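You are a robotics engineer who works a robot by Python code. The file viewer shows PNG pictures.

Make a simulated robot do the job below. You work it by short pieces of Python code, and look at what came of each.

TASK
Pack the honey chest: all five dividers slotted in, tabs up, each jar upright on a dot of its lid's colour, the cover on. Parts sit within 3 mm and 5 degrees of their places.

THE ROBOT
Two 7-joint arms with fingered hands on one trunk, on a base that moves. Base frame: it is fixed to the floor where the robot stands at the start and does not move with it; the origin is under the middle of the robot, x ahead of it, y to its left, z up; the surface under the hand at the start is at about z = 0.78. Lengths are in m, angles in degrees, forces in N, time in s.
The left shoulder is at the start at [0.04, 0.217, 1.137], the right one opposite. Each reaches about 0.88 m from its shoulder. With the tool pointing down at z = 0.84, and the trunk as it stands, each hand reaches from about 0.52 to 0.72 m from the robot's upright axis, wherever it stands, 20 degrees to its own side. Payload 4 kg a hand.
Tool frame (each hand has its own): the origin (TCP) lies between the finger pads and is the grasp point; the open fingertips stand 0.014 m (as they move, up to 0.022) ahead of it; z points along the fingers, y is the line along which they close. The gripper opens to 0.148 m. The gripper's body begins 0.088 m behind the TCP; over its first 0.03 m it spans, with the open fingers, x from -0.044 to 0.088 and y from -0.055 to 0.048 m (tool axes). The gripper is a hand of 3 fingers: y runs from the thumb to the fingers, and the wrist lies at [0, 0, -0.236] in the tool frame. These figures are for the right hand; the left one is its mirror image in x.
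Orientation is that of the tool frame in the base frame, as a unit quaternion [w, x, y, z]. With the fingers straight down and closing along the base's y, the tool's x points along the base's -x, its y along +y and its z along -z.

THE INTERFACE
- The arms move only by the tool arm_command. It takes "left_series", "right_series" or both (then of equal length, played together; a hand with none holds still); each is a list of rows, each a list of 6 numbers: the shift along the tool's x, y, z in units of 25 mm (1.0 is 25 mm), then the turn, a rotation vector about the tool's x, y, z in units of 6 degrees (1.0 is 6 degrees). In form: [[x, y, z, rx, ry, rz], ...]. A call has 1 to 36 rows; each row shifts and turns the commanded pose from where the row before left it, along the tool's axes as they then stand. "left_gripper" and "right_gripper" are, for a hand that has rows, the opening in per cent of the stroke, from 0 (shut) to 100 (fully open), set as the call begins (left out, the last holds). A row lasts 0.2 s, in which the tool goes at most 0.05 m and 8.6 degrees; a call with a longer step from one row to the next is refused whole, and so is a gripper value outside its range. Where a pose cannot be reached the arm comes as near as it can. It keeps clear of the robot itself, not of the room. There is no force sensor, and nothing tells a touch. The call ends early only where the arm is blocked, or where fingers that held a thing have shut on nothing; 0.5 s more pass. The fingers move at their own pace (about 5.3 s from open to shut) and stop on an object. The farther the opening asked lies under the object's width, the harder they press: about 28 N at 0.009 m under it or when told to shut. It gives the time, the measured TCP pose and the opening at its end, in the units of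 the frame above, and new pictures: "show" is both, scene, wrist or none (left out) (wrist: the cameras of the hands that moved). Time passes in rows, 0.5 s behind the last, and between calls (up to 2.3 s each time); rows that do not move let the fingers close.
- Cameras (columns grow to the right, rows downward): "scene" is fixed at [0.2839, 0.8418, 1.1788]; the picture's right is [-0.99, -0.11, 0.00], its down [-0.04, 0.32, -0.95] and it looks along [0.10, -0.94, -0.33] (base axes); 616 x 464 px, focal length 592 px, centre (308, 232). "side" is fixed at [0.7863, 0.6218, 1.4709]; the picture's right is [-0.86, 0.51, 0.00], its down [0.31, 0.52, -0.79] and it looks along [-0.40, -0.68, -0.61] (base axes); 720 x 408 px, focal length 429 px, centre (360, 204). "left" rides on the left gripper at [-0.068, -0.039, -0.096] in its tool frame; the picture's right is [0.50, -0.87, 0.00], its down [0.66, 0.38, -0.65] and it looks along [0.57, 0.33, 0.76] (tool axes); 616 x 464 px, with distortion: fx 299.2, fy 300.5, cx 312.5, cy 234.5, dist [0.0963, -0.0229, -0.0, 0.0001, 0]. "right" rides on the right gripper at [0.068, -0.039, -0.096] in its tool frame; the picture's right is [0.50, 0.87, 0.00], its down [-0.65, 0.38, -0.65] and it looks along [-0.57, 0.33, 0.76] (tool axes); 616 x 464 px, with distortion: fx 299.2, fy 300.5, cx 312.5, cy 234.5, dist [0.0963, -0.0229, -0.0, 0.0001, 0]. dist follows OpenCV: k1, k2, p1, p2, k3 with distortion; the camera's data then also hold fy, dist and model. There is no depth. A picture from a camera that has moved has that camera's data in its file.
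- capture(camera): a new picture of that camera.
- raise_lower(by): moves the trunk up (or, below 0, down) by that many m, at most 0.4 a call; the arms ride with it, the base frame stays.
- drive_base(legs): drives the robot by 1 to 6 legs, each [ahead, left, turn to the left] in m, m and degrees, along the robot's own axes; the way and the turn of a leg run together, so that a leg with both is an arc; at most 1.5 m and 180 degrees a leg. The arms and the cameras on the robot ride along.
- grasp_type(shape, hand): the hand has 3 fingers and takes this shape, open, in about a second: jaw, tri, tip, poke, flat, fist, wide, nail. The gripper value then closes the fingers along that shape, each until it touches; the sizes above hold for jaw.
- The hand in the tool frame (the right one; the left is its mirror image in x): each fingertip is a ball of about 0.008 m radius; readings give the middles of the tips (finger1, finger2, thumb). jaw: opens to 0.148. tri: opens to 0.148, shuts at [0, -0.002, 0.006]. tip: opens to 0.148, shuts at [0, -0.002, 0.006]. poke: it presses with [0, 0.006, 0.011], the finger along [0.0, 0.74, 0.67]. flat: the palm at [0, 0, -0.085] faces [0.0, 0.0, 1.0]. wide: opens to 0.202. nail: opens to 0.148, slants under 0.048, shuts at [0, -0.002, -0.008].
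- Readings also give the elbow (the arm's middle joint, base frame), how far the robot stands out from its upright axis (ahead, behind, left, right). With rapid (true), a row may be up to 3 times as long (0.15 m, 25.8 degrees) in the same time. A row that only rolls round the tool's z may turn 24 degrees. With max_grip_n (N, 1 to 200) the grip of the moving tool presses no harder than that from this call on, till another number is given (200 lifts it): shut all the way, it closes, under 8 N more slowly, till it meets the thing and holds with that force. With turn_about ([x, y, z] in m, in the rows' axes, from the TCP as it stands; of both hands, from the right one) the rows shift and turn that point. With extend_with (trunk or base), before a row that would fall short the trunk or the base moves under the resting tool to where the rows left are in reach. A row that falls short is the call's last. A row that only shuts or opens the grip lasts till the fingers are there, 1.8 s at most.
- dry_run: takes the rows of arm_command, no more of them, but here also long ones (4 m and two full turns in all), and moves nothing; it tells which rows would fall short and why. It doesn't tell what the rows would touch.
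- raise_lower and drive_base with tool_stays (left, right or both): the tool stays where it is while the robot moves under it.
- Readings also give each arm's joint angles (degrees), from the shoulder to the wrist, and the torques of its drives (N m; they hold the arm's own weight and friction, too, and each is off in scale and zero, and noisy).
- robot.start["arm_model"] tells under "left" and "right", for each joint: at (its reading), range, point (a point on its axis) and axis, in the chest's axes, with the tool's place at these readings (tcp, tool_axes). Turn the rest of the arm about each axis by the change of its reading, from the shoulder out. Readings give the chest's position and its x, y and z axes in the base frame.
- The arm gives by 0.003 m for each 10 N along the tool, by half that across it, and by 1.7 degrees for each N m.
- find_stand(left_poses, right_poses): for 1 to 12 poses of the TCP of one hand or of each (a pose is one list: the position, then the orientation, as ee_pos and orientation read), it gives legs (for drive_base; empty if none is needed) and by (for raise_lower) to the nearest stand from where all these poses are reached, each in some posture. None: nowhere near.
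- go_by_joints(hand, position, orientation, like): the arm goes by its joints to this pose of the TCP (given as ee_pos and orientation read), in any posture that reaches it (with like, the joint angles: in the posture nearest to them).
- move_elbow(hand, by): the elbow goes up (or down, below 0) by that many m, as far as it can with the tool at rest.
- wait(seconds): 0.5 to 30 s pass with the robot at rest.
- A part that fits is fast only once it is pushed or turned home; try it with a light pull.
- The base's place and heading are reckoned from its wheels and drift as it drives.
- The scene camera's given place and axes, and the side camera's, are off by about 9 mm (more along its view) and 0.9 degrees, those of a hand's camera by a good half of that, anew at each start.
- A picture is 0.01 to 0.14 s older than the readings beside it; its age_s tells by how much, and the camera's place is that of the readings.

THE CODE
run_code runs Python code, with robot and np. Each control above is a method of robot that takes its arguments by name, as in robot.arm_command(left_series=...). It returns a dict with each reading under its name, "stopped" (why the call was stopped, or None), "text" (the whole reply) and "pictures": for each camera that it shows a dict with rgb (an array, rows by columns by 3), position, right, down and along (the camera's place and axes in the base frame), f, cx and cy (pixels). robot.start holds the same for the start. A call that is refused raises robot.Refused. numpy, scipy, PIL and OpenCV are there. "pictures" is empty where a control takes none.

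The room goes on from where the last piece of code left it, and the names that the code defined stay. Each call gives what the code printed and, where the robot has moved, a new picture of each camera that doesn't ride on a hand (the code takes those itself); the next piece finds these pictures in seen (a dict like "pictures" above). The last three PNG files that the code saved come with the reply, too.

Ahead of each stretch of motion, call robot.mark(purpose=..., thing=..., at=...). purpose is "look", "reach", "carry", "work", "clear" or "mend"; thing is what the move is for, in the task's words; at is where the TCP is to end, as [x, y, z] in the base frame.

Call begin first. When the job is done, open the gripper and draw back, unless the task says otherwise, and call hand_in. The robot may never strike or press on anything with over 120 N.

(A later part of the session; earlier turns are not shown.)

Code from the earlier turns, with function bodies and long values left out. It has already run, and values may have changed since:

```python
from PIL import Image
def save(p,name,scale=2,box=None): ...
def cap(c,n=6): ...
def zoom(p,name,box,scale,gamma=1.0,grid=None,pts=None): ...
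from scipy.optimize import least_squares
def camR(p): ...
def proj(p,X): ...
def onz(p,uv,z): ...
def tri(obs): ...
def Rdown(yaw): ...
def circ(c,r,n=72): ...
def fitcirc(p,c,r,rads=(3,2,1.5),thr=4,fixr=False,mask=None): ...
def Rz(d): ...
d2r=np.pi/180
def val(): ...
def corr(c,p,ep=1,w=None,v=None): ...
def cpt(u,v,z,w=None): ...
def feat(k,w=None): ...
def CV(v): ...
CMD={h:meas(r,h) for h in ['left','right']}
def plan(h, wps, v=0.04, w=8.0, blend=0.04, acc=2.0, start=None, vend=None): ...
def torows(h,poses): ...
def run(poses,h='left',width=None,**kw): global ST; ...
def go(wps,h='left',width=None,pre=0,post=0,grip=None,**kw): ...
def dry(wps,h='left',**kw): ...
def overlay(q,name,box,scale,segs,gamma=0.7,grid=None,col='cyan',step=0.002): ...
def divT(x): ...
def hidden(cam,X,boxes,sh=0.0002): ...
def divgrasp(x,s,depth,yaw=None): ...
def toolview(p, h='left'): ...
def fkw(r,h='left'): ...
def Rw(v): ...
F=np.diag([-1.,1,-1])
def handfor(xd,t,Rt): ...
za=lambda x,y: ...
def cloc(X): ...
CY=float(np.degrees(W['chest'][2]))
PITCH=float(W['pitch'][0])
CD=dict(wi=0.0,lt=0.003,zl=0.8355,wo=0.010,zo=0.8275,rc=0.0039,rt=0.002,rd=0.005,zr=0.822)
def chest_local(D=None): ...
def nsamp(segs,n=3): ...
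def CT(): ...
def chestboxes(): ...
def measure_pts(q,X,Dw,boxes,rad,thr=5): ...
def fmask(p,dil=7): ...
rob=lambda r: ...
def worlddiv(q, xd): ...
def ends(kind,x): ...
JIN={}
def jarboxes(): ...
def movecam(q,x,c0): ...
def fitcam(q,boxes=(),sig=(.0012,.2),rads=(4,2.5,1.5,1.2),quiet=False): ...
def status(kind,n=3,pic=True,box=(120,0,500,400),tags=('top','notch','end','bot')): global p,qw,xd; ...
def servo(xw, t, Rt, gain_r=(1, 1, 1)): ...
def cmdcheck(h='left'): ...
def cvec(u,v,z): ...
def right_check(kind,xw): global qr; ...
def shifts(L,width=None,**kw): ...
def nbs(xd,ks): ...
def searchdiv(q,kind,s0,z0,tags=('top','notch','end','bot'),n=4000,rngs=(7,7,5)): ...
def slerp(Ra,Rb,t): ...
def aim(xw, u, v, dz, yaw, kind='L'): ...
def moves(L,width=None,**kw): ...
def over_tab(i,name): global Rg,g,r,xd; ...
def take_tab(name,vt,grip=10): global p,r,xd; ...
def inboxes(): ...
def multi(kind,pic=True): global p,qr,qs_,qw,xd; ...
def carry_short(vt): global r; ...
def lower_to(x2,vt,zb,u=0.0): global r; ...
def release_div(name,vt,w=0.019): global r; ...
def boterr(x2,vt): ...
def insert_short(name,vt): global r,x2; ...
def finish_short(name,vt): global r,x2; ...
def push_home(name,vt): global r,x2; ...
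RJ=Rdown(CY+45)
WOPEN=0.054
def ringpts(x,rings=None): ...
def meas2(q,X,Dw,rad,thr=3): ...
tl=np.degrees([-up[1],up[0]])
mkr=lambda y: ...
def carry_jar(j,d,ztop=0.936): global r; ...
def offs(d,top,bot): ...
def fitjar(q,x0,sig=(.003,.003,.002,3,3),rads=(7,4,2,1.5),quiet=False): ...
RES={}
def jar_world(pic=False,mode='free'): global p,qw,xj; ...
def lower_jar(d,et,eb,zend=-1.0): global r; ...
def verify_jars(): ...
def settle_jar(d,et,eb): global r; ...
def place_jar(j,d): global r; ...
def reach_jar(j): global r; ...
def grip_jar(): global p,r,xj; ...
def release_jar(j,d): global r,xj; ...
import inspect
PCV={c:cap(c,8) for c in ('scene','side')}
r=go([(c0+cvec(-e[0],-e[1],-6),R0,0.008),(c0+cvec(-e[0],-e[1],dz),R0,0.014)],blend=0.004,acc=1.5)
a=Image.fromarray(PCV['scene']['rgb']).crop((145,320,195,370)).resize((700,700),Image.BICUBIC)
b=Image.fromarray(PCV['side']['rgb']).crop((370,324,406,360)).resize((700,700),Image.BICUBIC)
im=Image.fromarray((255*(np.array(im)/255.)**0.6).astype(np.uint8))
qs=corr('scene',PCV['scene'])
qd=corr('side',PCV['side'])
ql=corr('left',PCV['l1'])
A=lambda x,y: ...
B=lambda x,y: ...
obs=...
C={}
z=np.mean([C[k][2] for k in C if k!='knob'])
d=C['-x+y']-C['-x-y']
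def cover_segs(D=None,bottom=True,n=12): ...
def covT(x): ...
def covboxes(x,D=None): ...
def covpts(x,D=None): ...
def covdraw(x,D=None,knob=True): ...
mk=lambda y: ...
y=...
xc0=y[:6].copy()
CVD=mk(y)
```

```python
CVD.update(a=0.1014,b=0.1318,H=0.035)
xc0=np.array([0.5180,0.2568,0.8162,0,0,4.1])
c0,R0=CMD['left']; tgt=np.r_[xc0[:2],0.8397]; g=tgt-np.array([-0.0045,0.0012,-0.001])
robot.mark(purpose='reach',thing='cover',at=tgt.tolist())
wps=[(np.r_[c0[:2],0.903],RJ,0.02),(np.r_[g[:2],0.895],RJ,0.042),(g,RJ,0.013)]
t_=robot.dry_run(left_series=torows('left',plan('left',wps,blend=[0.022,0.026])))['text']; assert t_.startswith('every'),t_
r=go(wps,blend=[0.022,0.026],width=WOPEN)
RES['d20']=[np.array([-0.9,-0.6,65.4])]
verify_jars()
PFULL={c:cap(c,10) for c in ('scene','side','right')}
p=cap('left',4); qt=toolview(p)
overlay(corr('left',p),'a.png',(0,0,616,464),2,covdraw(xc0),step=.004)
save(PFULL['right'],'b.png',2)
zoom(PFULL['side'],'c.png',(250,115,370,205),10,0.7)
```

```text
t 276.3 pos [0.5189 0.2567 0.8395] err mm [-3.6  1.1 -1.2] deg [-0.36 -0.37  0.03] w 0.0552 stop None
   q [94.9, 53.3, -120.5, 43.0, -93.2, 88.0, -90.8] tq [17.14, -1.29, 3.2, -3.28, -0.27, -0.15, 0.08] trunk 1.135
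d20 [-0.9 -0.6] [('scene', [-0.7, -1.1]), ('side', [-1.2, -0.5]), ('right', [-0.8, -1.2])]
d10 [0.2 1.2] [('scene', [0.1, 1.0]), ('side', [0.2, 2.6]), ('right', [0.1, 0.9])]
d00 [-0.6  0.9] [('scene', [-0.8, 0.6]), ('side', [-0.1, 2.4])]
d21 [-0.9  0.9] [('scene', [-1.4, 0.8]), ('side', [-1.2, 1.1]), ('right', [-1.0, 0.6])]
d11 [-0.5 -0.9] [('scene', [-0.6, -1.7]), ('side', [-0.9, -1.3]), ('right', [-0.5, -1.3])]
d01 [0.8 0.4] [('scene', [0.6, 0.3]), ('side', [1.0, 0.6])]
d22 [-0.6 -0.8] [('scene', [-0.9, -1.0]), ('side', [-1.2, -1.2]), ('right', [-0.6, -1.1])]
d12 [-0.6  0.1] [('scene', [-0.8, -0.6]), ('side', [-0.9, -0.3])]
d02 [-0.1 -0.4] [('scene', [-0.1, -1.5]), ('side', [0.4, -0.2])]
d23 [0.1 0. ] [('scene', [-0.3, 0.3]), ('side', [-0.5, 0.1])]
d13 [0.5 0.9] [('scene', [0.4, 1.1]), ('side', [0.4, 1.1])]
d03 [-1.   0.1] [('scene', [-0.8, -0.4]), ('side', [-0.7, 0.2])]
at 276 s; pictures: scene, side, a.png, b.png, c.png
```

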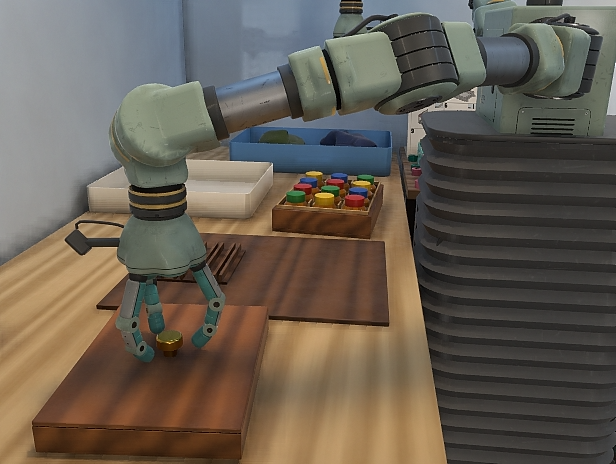

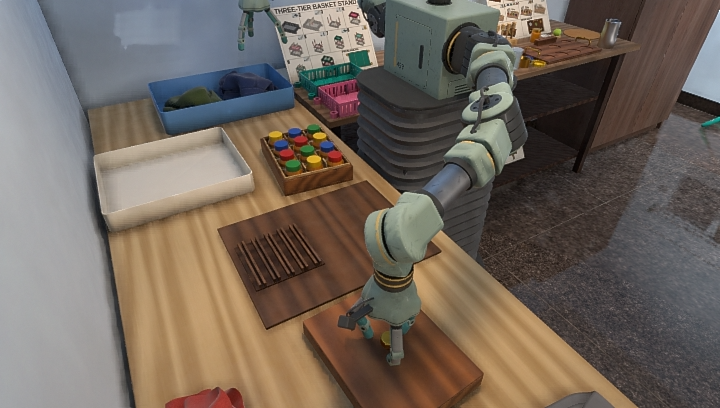

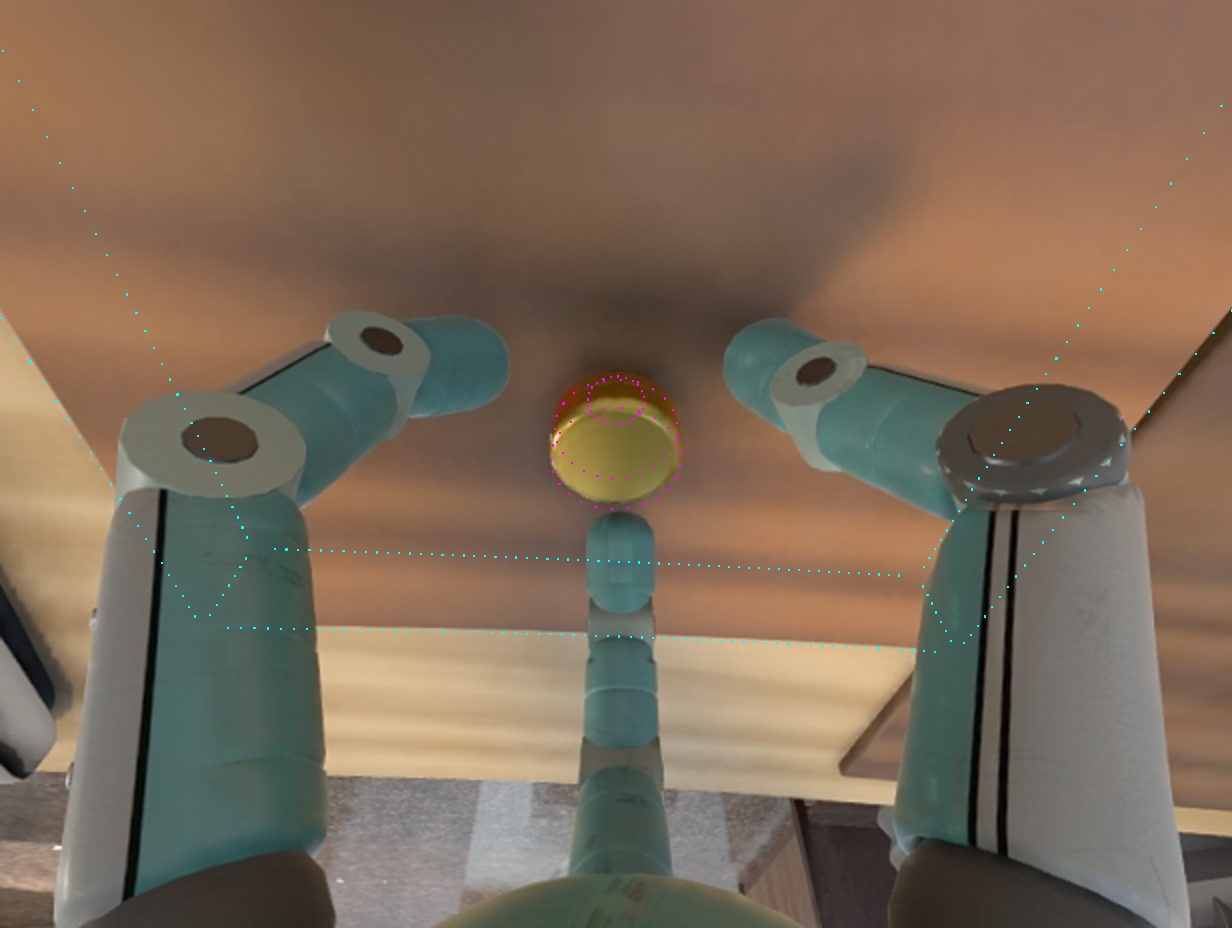

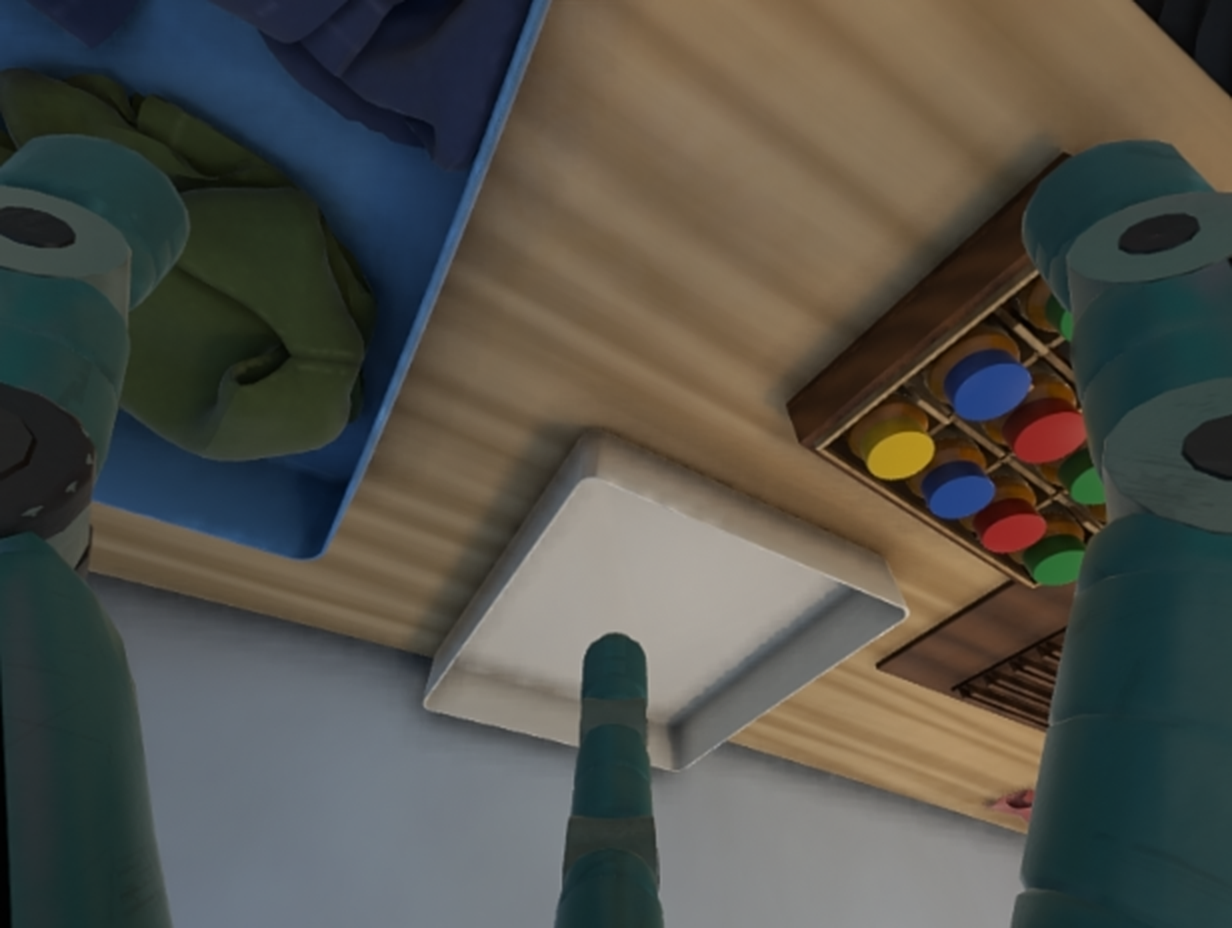

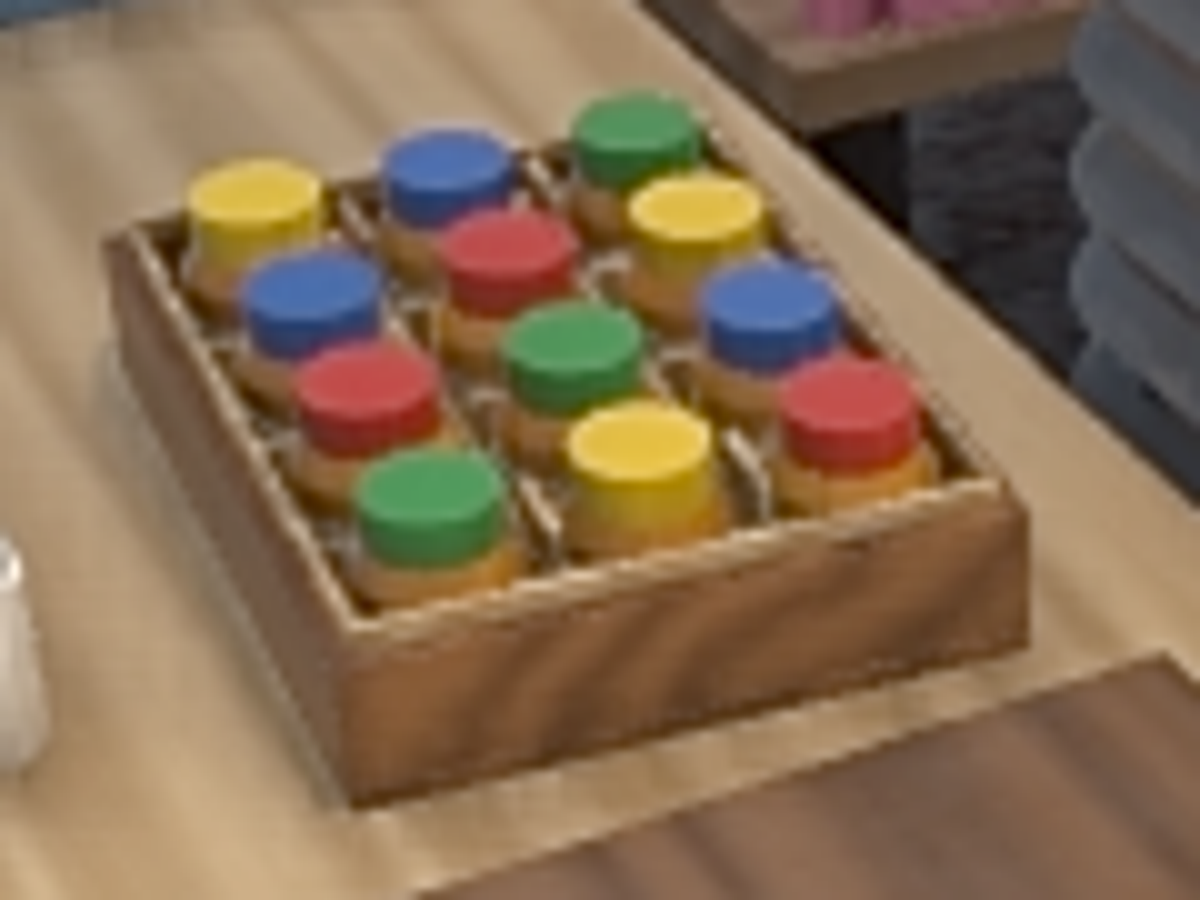

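```python
vs=[k[2:] for k in val() if k.startswith('v_')]; print(vs)
qq=corr('side',PFULL['side'])
def colname(c):
    import colorsys; h,s,v=colorsys.rgb_to_hsv(*(np.array(c)/255.)); h*=360
    return ('red' if h<12 or h>340 else 'yellow' if 38<h<70 else 'green' if 90<h<170 else 'blue' if 200<h<260 else '?')
for d in sorted(JIN):
    out=[]
    for v in vs:
        q=CV(v); u=proj(q,feat(d))[0].round().astype(int); c=(feat(d)-q['position'])@camR(q)
        if c[2]>0 and np.hypot(*c[:2])<1.4*c[2] and 2<u[0]<613 and 2<u[1]<461 and not hidden(q['position'],feat(d)[None],chestboxes())[0]: out.append((v,colname(q['rgb'][u[1],u[0]])))
    u=proj(qq,JIN[d])[0].round().astype(int); print(d,'lid',colname(qq['rgb'][u[1],u[0]]),'dots',out)
f=fitcirc(qt,[0,0,0.0],0.0145,rads=(4,2,1.5),fixr=True); print(f)
def fitcov_hand(qt,x0,sig=(.003,.003,.002,1,1,2),rads=(5,3,2,1.5)):
    x=np.array(x0,float); x0=x.copy(); sig=np.array(sig)
    def pts(x):
        X,Dw,G_=covpts(x); k=np.char.startswith(G_,'top'); T=covT(x)
        c=circ(np.array([0,0,CVD['hk']-.0005]),CVD['rk']-.0005,40); d=np.roll(c,-1,0)-np.roll(c,1,0); d/=np.linalg.norm(d,axis=1)[:,None]
        return np.r_[X[k],T[0]+c@T[1].T],np.r_[Dw[k],d@T[1].T]
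    for rad in rads:
        X,Dw=pts(x); ok,e,n=measure_pts(qt,X,Dw,[],rad,thr=4); f=lambda x:((proj(qt,pts(x)[0])-e)*n).sum(1)[ok]
        k=max(1,rad/2); s=least_squares(lambda x:np.r_[rob(f(x)/k)/0.4,(x-x0)/sig],x,x_scale=sig); x=s.x
    res=f(x); print('cover in hand mm',(x[:3]*1e3).round(1),'deg',x[3:].round(2),'inl',int((abs(res)<.6).sum()),'/',len(res))
    return x
xh=fitcov_hand(qt,[0,0,-.024,*tl,4.1-39],sig=(.003,.003,.002,.3,.3,1)); print(tl)
overlay(qt,'a.png',(0,0,616,464),2,covdraw(xh),step=.004)
```

```text
['l0', 'r0', 'l1', 'r1', 'l2', 'l3', 'l4', 'r2']
d00 lid green dots [('l1', 'green'), ('l2', '?'), ('l3', 'green'), ('l4', '?')]
d01 lid yellow dots [('l1', 'yellow'), ('r1', '?'), ('l2', 'green'), ('l3', 'yellow'), ('l4', 'yellow'), ('r2', '?')]
d02 lid blue dots [('r0', 'blue'), ('l1', 'blue'), ('r1', '?'), ('l2', 'blue'), ('l4', 'green'), ('r2', '?')]
d03 lid red dots [('l0', '?'), ('r0', 'red'), ('l1', 'red'), ('r1', 'green'), ('l2', 'red'), ('l4', 'red'), ('r2', 'green')]
d10 lid blue dots [('l1', 'blue'), ('l2', 'blue'), ('l3', 'green'), ('l4', '?')]
d11 lid red dots [('r0', 'red'), ('l1', 'red'), ('r1', 'red'), ('l2', 'red'), ('l3', 'red'), ('l4', '?'), ('r2', 'red')]
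d12 lid green dots [('r0', 'green'), ('l1', 'green'), ('r1', 'green'), ('l2', 'green'), ('l4', '?'), ('r2', 'green')]
d13 lid yellow dots [('r0', 'yellow'), ('l1', 'yellow'), ('r1', 'green'), ('l2', 'yellow'), ('l4', '?'), ('r2', 'green')]
d20 lid yellow dots [('r0', 'yellow'), ('l2', 'yellow'), ('l4', '?')]
d21 lid blue dots [('r0', 'blue'), ('l1', 'blue'), ('r1', 'blue'), ('l2', 'blue'), ('l4', 'blue'), ('r2', 'blue')]
d22 lid red dots [('r0', 'red'), ('l1', 'red'), ('r1', 'red'), ('l2', 'red'), ('l4', 'red'), ('r2', '?')]
d23 lid green dots [('r0', 'green'), ('l1', 'green'), ('r1', 'green'), ('l2', 'green'), ('l4', 'green'), ('r2', 'green')]
{'c': array([0.0001, 0.0013, 0.    ]), 'r': np.float64(0.014500436177438656), 'uv': array([307.1713, 226.1989]), 'n': 41, 'rms': 0.3086676159451336}
cover in hand mm [ -0.7   2.2 -23.8] deg [  0.32   0.24 -34.57] inl 60 / 75
[0.2653 0.3675]
at 276 s; pictures: a.png
```

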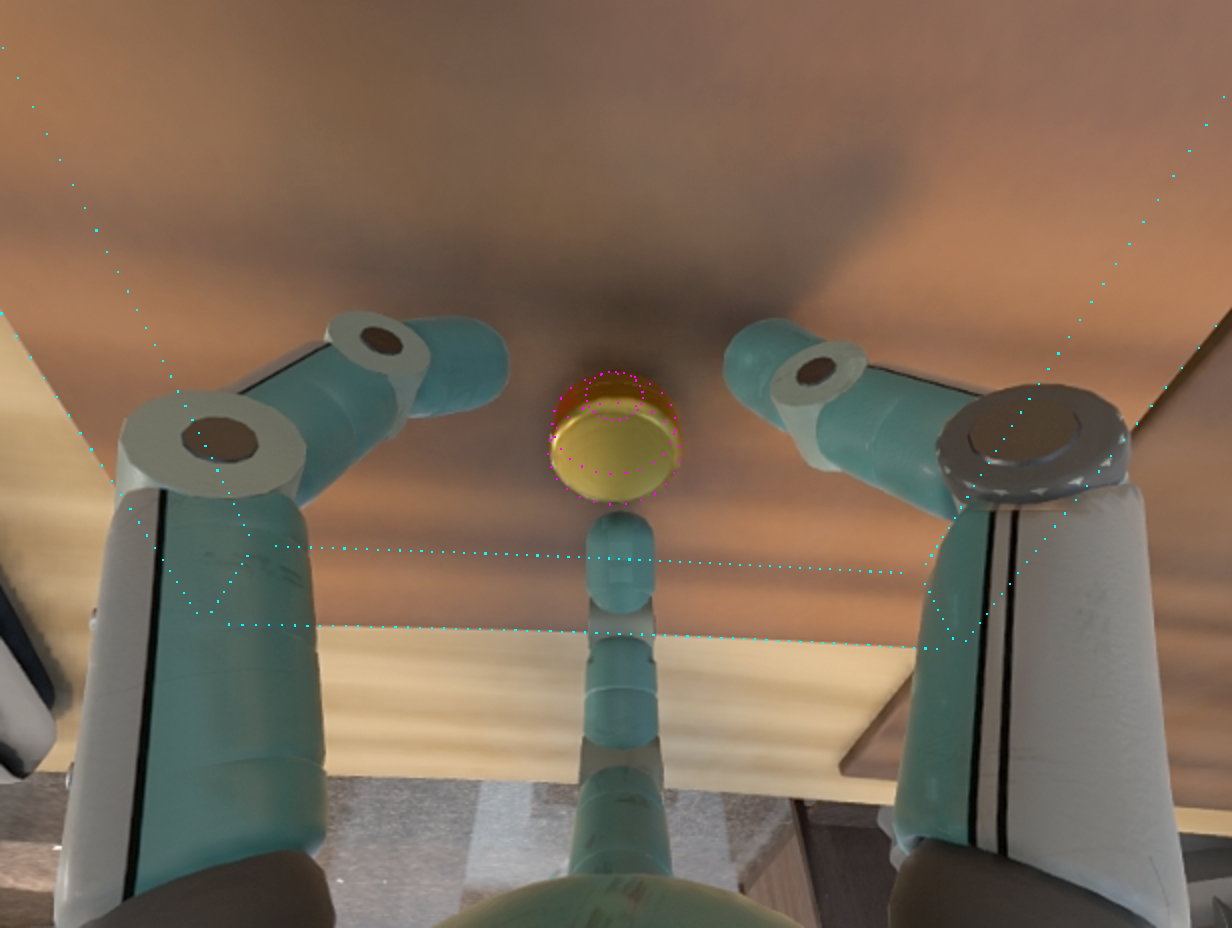

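```python
c0,R0=CMD['left']; d=R0@F@[-0.0003,0.0013,0]
r=run([(c0+d,R0)]*3,width=0,max_grip_n=25)
p=cap('left',4); qt=toolview(p)
xh=fitcov_hand(qt,np.r_[0,0,xh[2:]],sig=(.003,.003,.002,.4,.4,1))
overlay(qt,'a.png',(0,0,616,464),2,covdraw(xh),step=.004)
zoom(cap('scene',3),'b.png',(110,280,240,380),8,0.7)
print(r['left_fingertips'])
```

```text
t 277.4 pos [0.5179 0.2572 0.8398] err mm [-3.5  0.8 -0.9] deg [-0.32 -0.48  0.18] w 0.0324 stop None
   q [94.9, 53.5, -120.5, 43.1, -93.3, 88.0, -90.8] tq [17.4, -1.32, 3.41, -2.73, -0.22, -0.13, -0.02] trunk 1.135
cover in hand mm [  0.2   0.  -23.8] deg [  0.61   0.52 -34.75] inl 64 / 79
[[-0.0205, 0.0125, 0.0057], [0.0201, 0.0107, 0.0065], [-0.0002, -0.0241, 0.0044]]
at 278 s; pictures: scene, side, a.png, b.png
```

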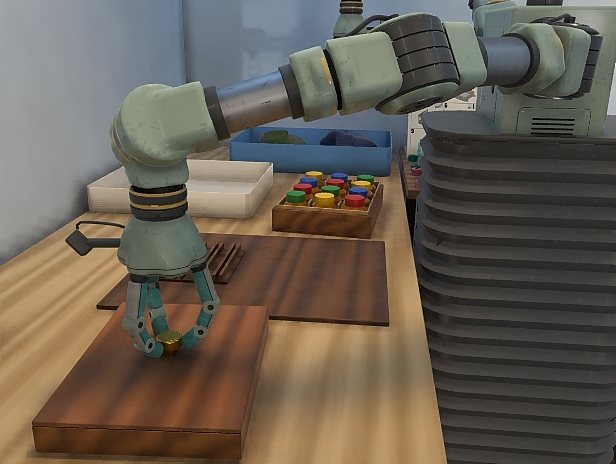

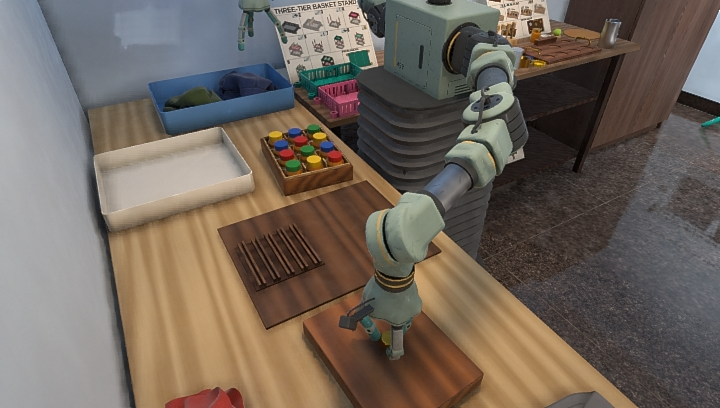

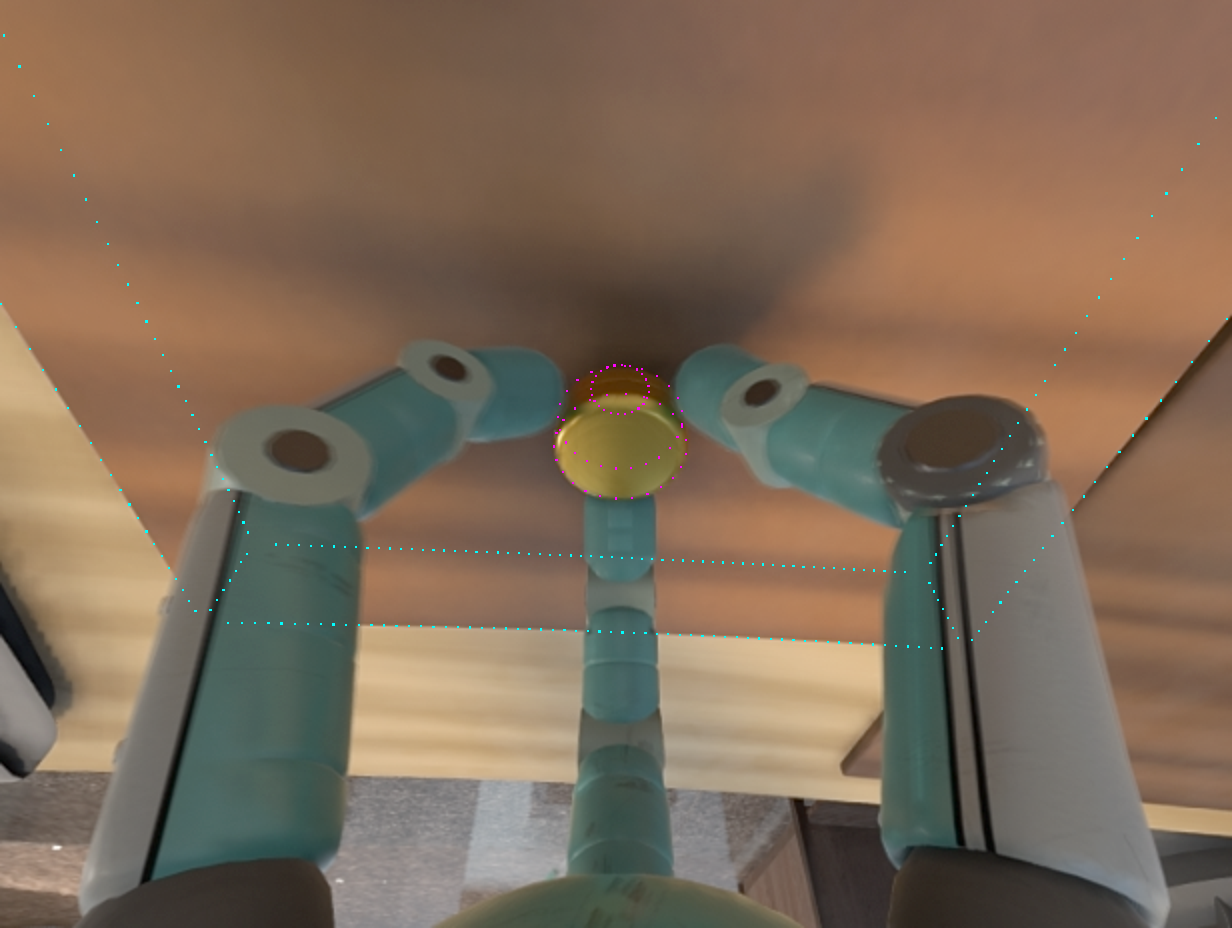

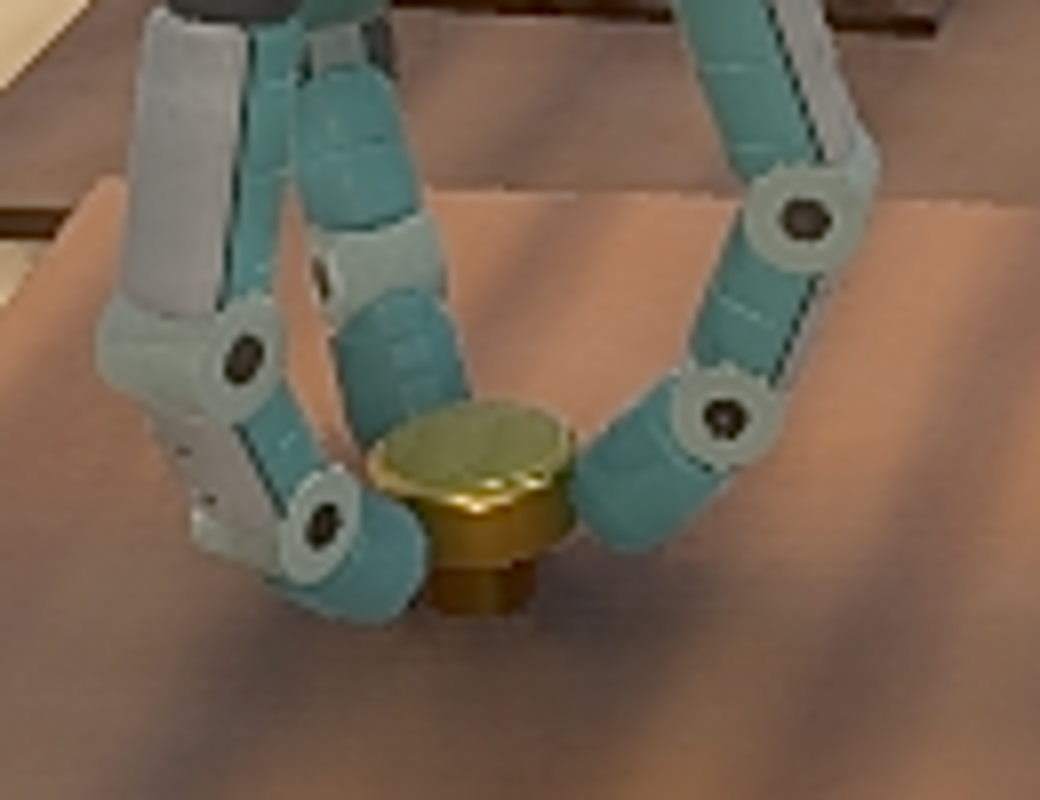

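```python
ZC=CD['zo']+CVD['H']; cc=cpt(0,0,ZC)
c0,R0=CMD['left']; RC=Rz(CY-4.15)@R0
robot.mark(purpose='carry',thing='cover',at=(cc+[0,0,0.024]).tolist())
r=go([(c0+[0,0,0.02],R0,0.008),(c0+[-0.004,-0.012,0.055],R0,0.016)],blend=0.012,acc=1.5)
p=cap('left',3); qt=toolview(p); xh1=fitcov_hand(qt,xh,sig=(.002,.002,.003,3,3,2),rads=(9,6,3,2,1.5))
overlay(qt,'a.png',(0,0,616,464),2,covdraw(xh1),step=.004); print(r['left_fingertips'])
assert abs(xh1[2]-xh[2])<0.0025 and np.abs(xh1[3:]-xh[3:]).max()<3
xh=xh1
g=np.r_[cc[:2],0.930]-np.array([-0.0015,0.002,-0.002])
wps=[(np.array([0.503,0.17,0.955]),Rz(-1.5)@R0,0.028),(np.r_[g[:2],0.955],RC,0.036),(g,RC,0.012)]
t_=robot.dry_run(left_series=torows('left',plan('left',wps,blend=[0.045,0.03],acc=3)))['text']; assert t_.startswith('every'),t_
r=go(wps,blend=[0.045,0.03],acc=3)
p=cap('left',3); qt=toolview(p); xh=fitcov_hand(qt,xh,sig=(.002,.002,.003,3,3,2),rads=(9,6,3,2,1.5))
overlay(qt,'a.png',(0,0,616,464),2,covdraw(xh),step=.004); print(r['left_fingertips'])
save(cap('right',3),'b.png',2)
```

```text
t 279.3 pos [0.5152 0.2452 0.8936] err mm [-2.2  0.8 -2.1] deg [-0.32 -0.48  0.18] w 0.0258 stop None
   q [104.1, 55.9, -122.9, 51.3, -97.9, 93.5, -87.6] tq [18.25, -5.15, 4.0, -3.57, -0.3, 0.06, -0.13] trunk 1.135
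cover in hand mm [  0.6   0.4 -23.6] deg [ -0.05  -0.24 -36.42] inl 56 / 69
[[-0.0151, 0.0089, 0.0049], [0.0175, 0.0109, 0.005], [-0.0008, -0.0178, 0.0046]]
t 285.4 pos [ 0.377  -0.4188  0.9323] err mm [-1.   2.   0.3] deg [-0.3  -0.67 -0.09] w 0.0257 stop None
   q [105.4, -0.1, -101.5, 99.5, -104.1, 90.8, 8.8] tq [17.59, 1.6, 6.6, -2.67, -0.29, 0.0, -0.01] trunk 1.135
cover in hand mm [  0.4   0.4 -23.7] deg [  0.04  -0.7  -35.52] inl 34 / 47
[[-0.0151, 0.0089, 0.0049], [0.0182, 0.0102, 0.0048], [-0.0008, -0.0178, 0.0046]]
at 285 s; pictures: scene, side, a.png, b.png
```

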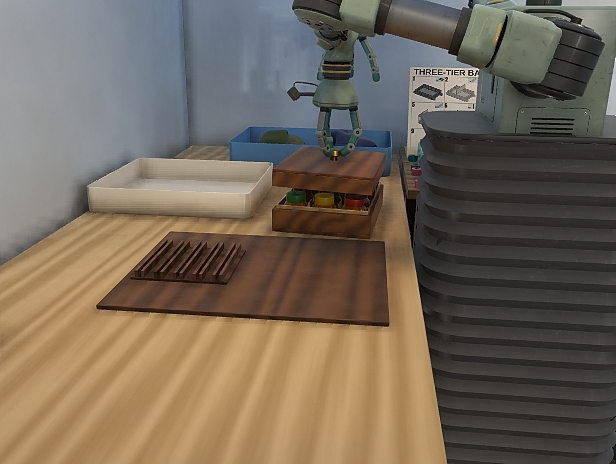

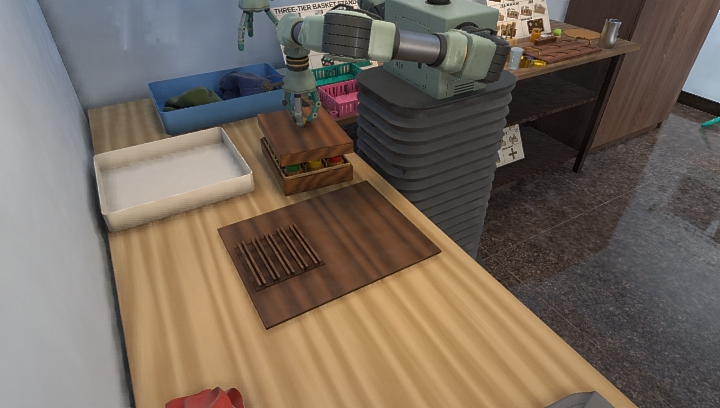

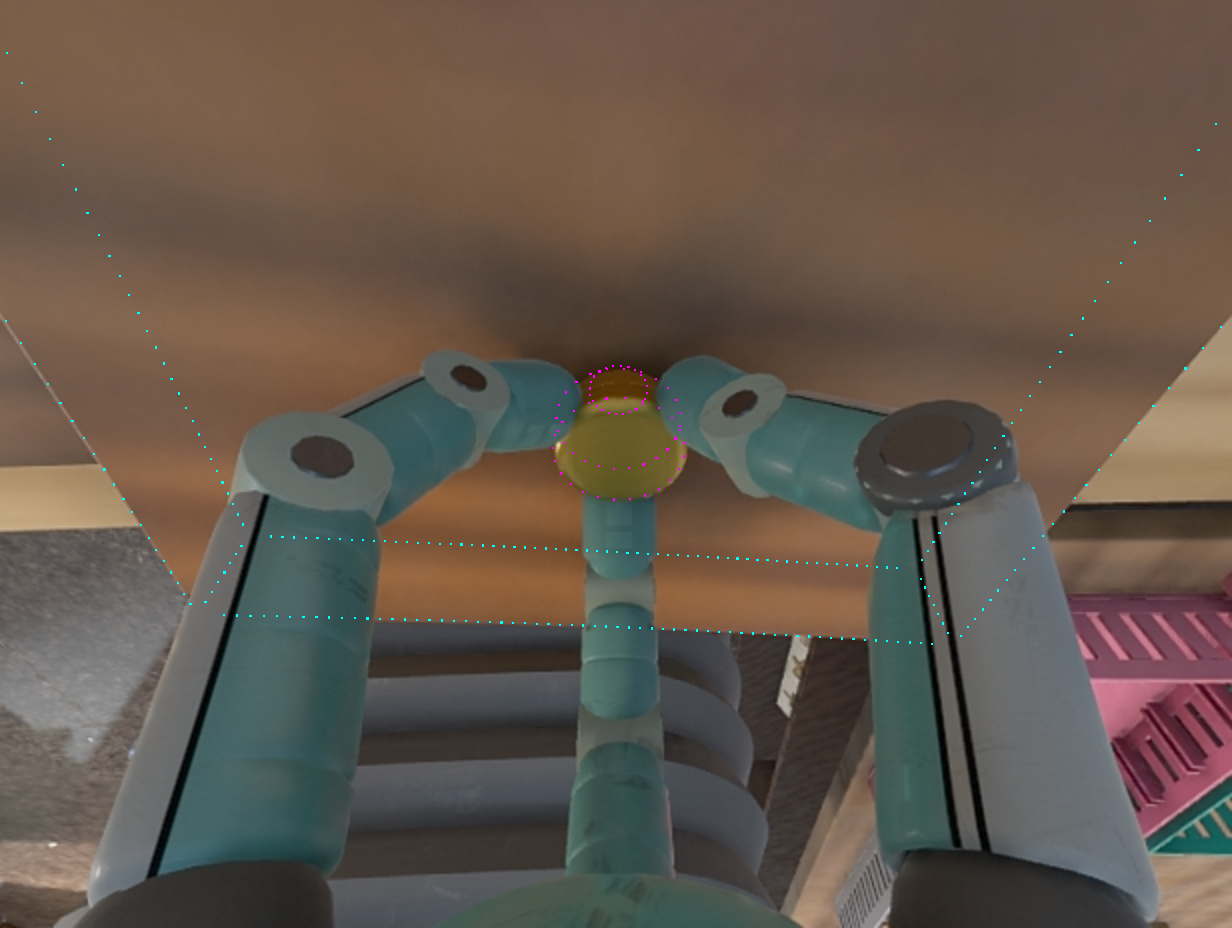

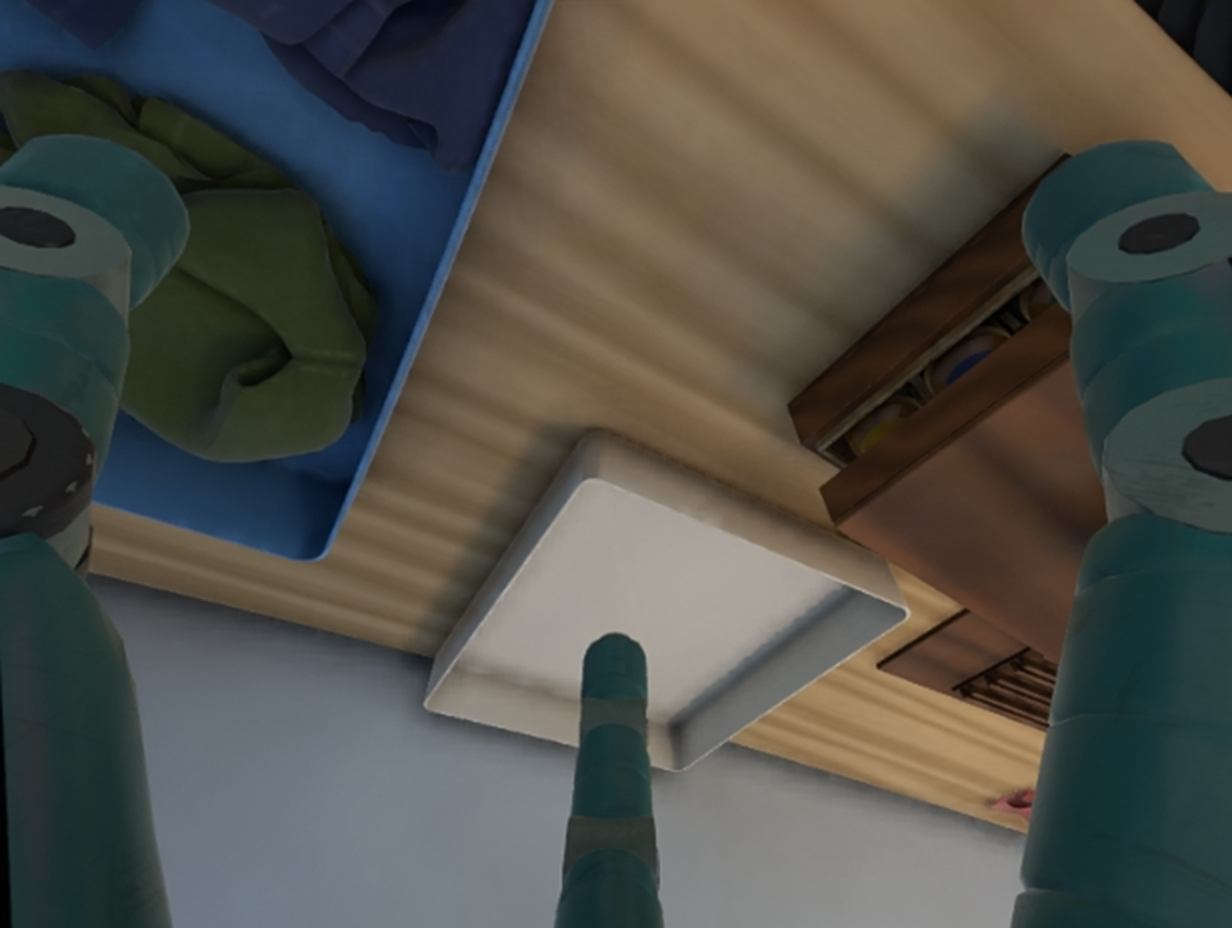

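```python
CHD=dict(CVD,a=1.5*PITCH+CD['wo'],b=2*PITCH+CD['wo'],H=CD['zo']-0.7815)
xch=np.r_[cpt(0,0,CD['zo']),0,0,CY]
def refcam(q,sig=(.002,.15),H=None,extra=(),lip=True,rads=(3,2,1.3),lab=''):
    D=dict(CHD); X,Dw,G_=covpts(xch,D); T=CT()
    if lip:
        P_,D_,G2=nsamp([s for s in chest_local()[0] if s[2]=='lipi']); X=np.r_[X,T[0]+P_@T[1].T]; Dw=np.r_[Dw,D_@T[1].T]; G_=np.r_[G_,G2]
    bx=chestboxes()+[(T,np.array([-.1,-.13,.775]),np.array([.1,.13,.8]))]+jarboxes()+list(extra)
    c0=xch[:3]; x=np.zeros(6); sg=np.array([sig[0]]*3+[sig[1]*d2r]*3)
    for rad in rads:
        ok,e,n=measure_pts(movecam(q,x,c0),X,Dw,bx,rad,thr=3); f=lambda x:((proj(movecam(q,x,c0),X[ok])-e[ok])*n[ok]).sum(1)
        x=least_squares(lambda x:np.r_[rob(f(x))*.5/0.4,x/sg],x,x_scale=sg).x
    res=f(x); print(lab,'shift',(x[:3]*1e3).round(2),np.degrees(x[3:]).round(2),{str(g):(int((G_[ok]==g).sum()),round(float(np.median(res[G_[ok]==g])),2)) for g in np.unique(G_[ok])})
    return movecam(q,x,c0)
QF={c:refcam(corr(c,PFULL[c]),lab=c) for c in PFULL}
chsegs=covdraw(xch,CHD,False)
PN={c:cap(c,6) for c in QF}
xw=np.r_[cc[:2],0.9323-0.0237,0,0,CY-0.7]
def show3(Q,x,name='a.png'):
    S=chsegs+[(a,b,'magenta') for a,b in covdraw(x,None,False)]
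    overlay(Q['scene'],'a.png',(262,138,398,244),10,S,step=.008); overlay(Q['side'],'b.png',(248,95,364,200),10,S,step=.008); overlay(Q['right'],'c.png',(385,65,560,345),5,S,step=.006,gamma=.55)
show3({c:dict(QF[c],rgb=PN[c]['rgb']) for c in QF},xw)
```

```text
scene shift [-0.12 -0.25 -0.36] [-0.06 -0.04 -0.  ] {'bot1': (36, -0.3), 'bot2': (36, 0.03), 'lipi': (71, 0.18), 'top0': (3, -0.04), 'top1': (19, 0.07), 'top2': (22, -0.45), 'vert': (9, -0.17)}
side shift [0.76 0.94 0.21] [-0.02  0.09  0.03] {'bot0': (36, 0.04), 'bot1': (36, -0.12), 'lipi': (82, 0.22), 'top0': (15, -0.06), 'top1': (8, -0.16), 'top2': (13, 0.58), 'vert': (9, 0.38)}
right shift [-0.05  0.8  -0.37] [ 0.04  0.02 -0.01] {'bot3': (34, -0.09), 'lipi': (54, 0.05), 'top0': (33, -0.14), 'top3': (28, 0.15), 'vert': (3, 0.36)}
at 285 s; pictures: a.png, b.png, c.png
```

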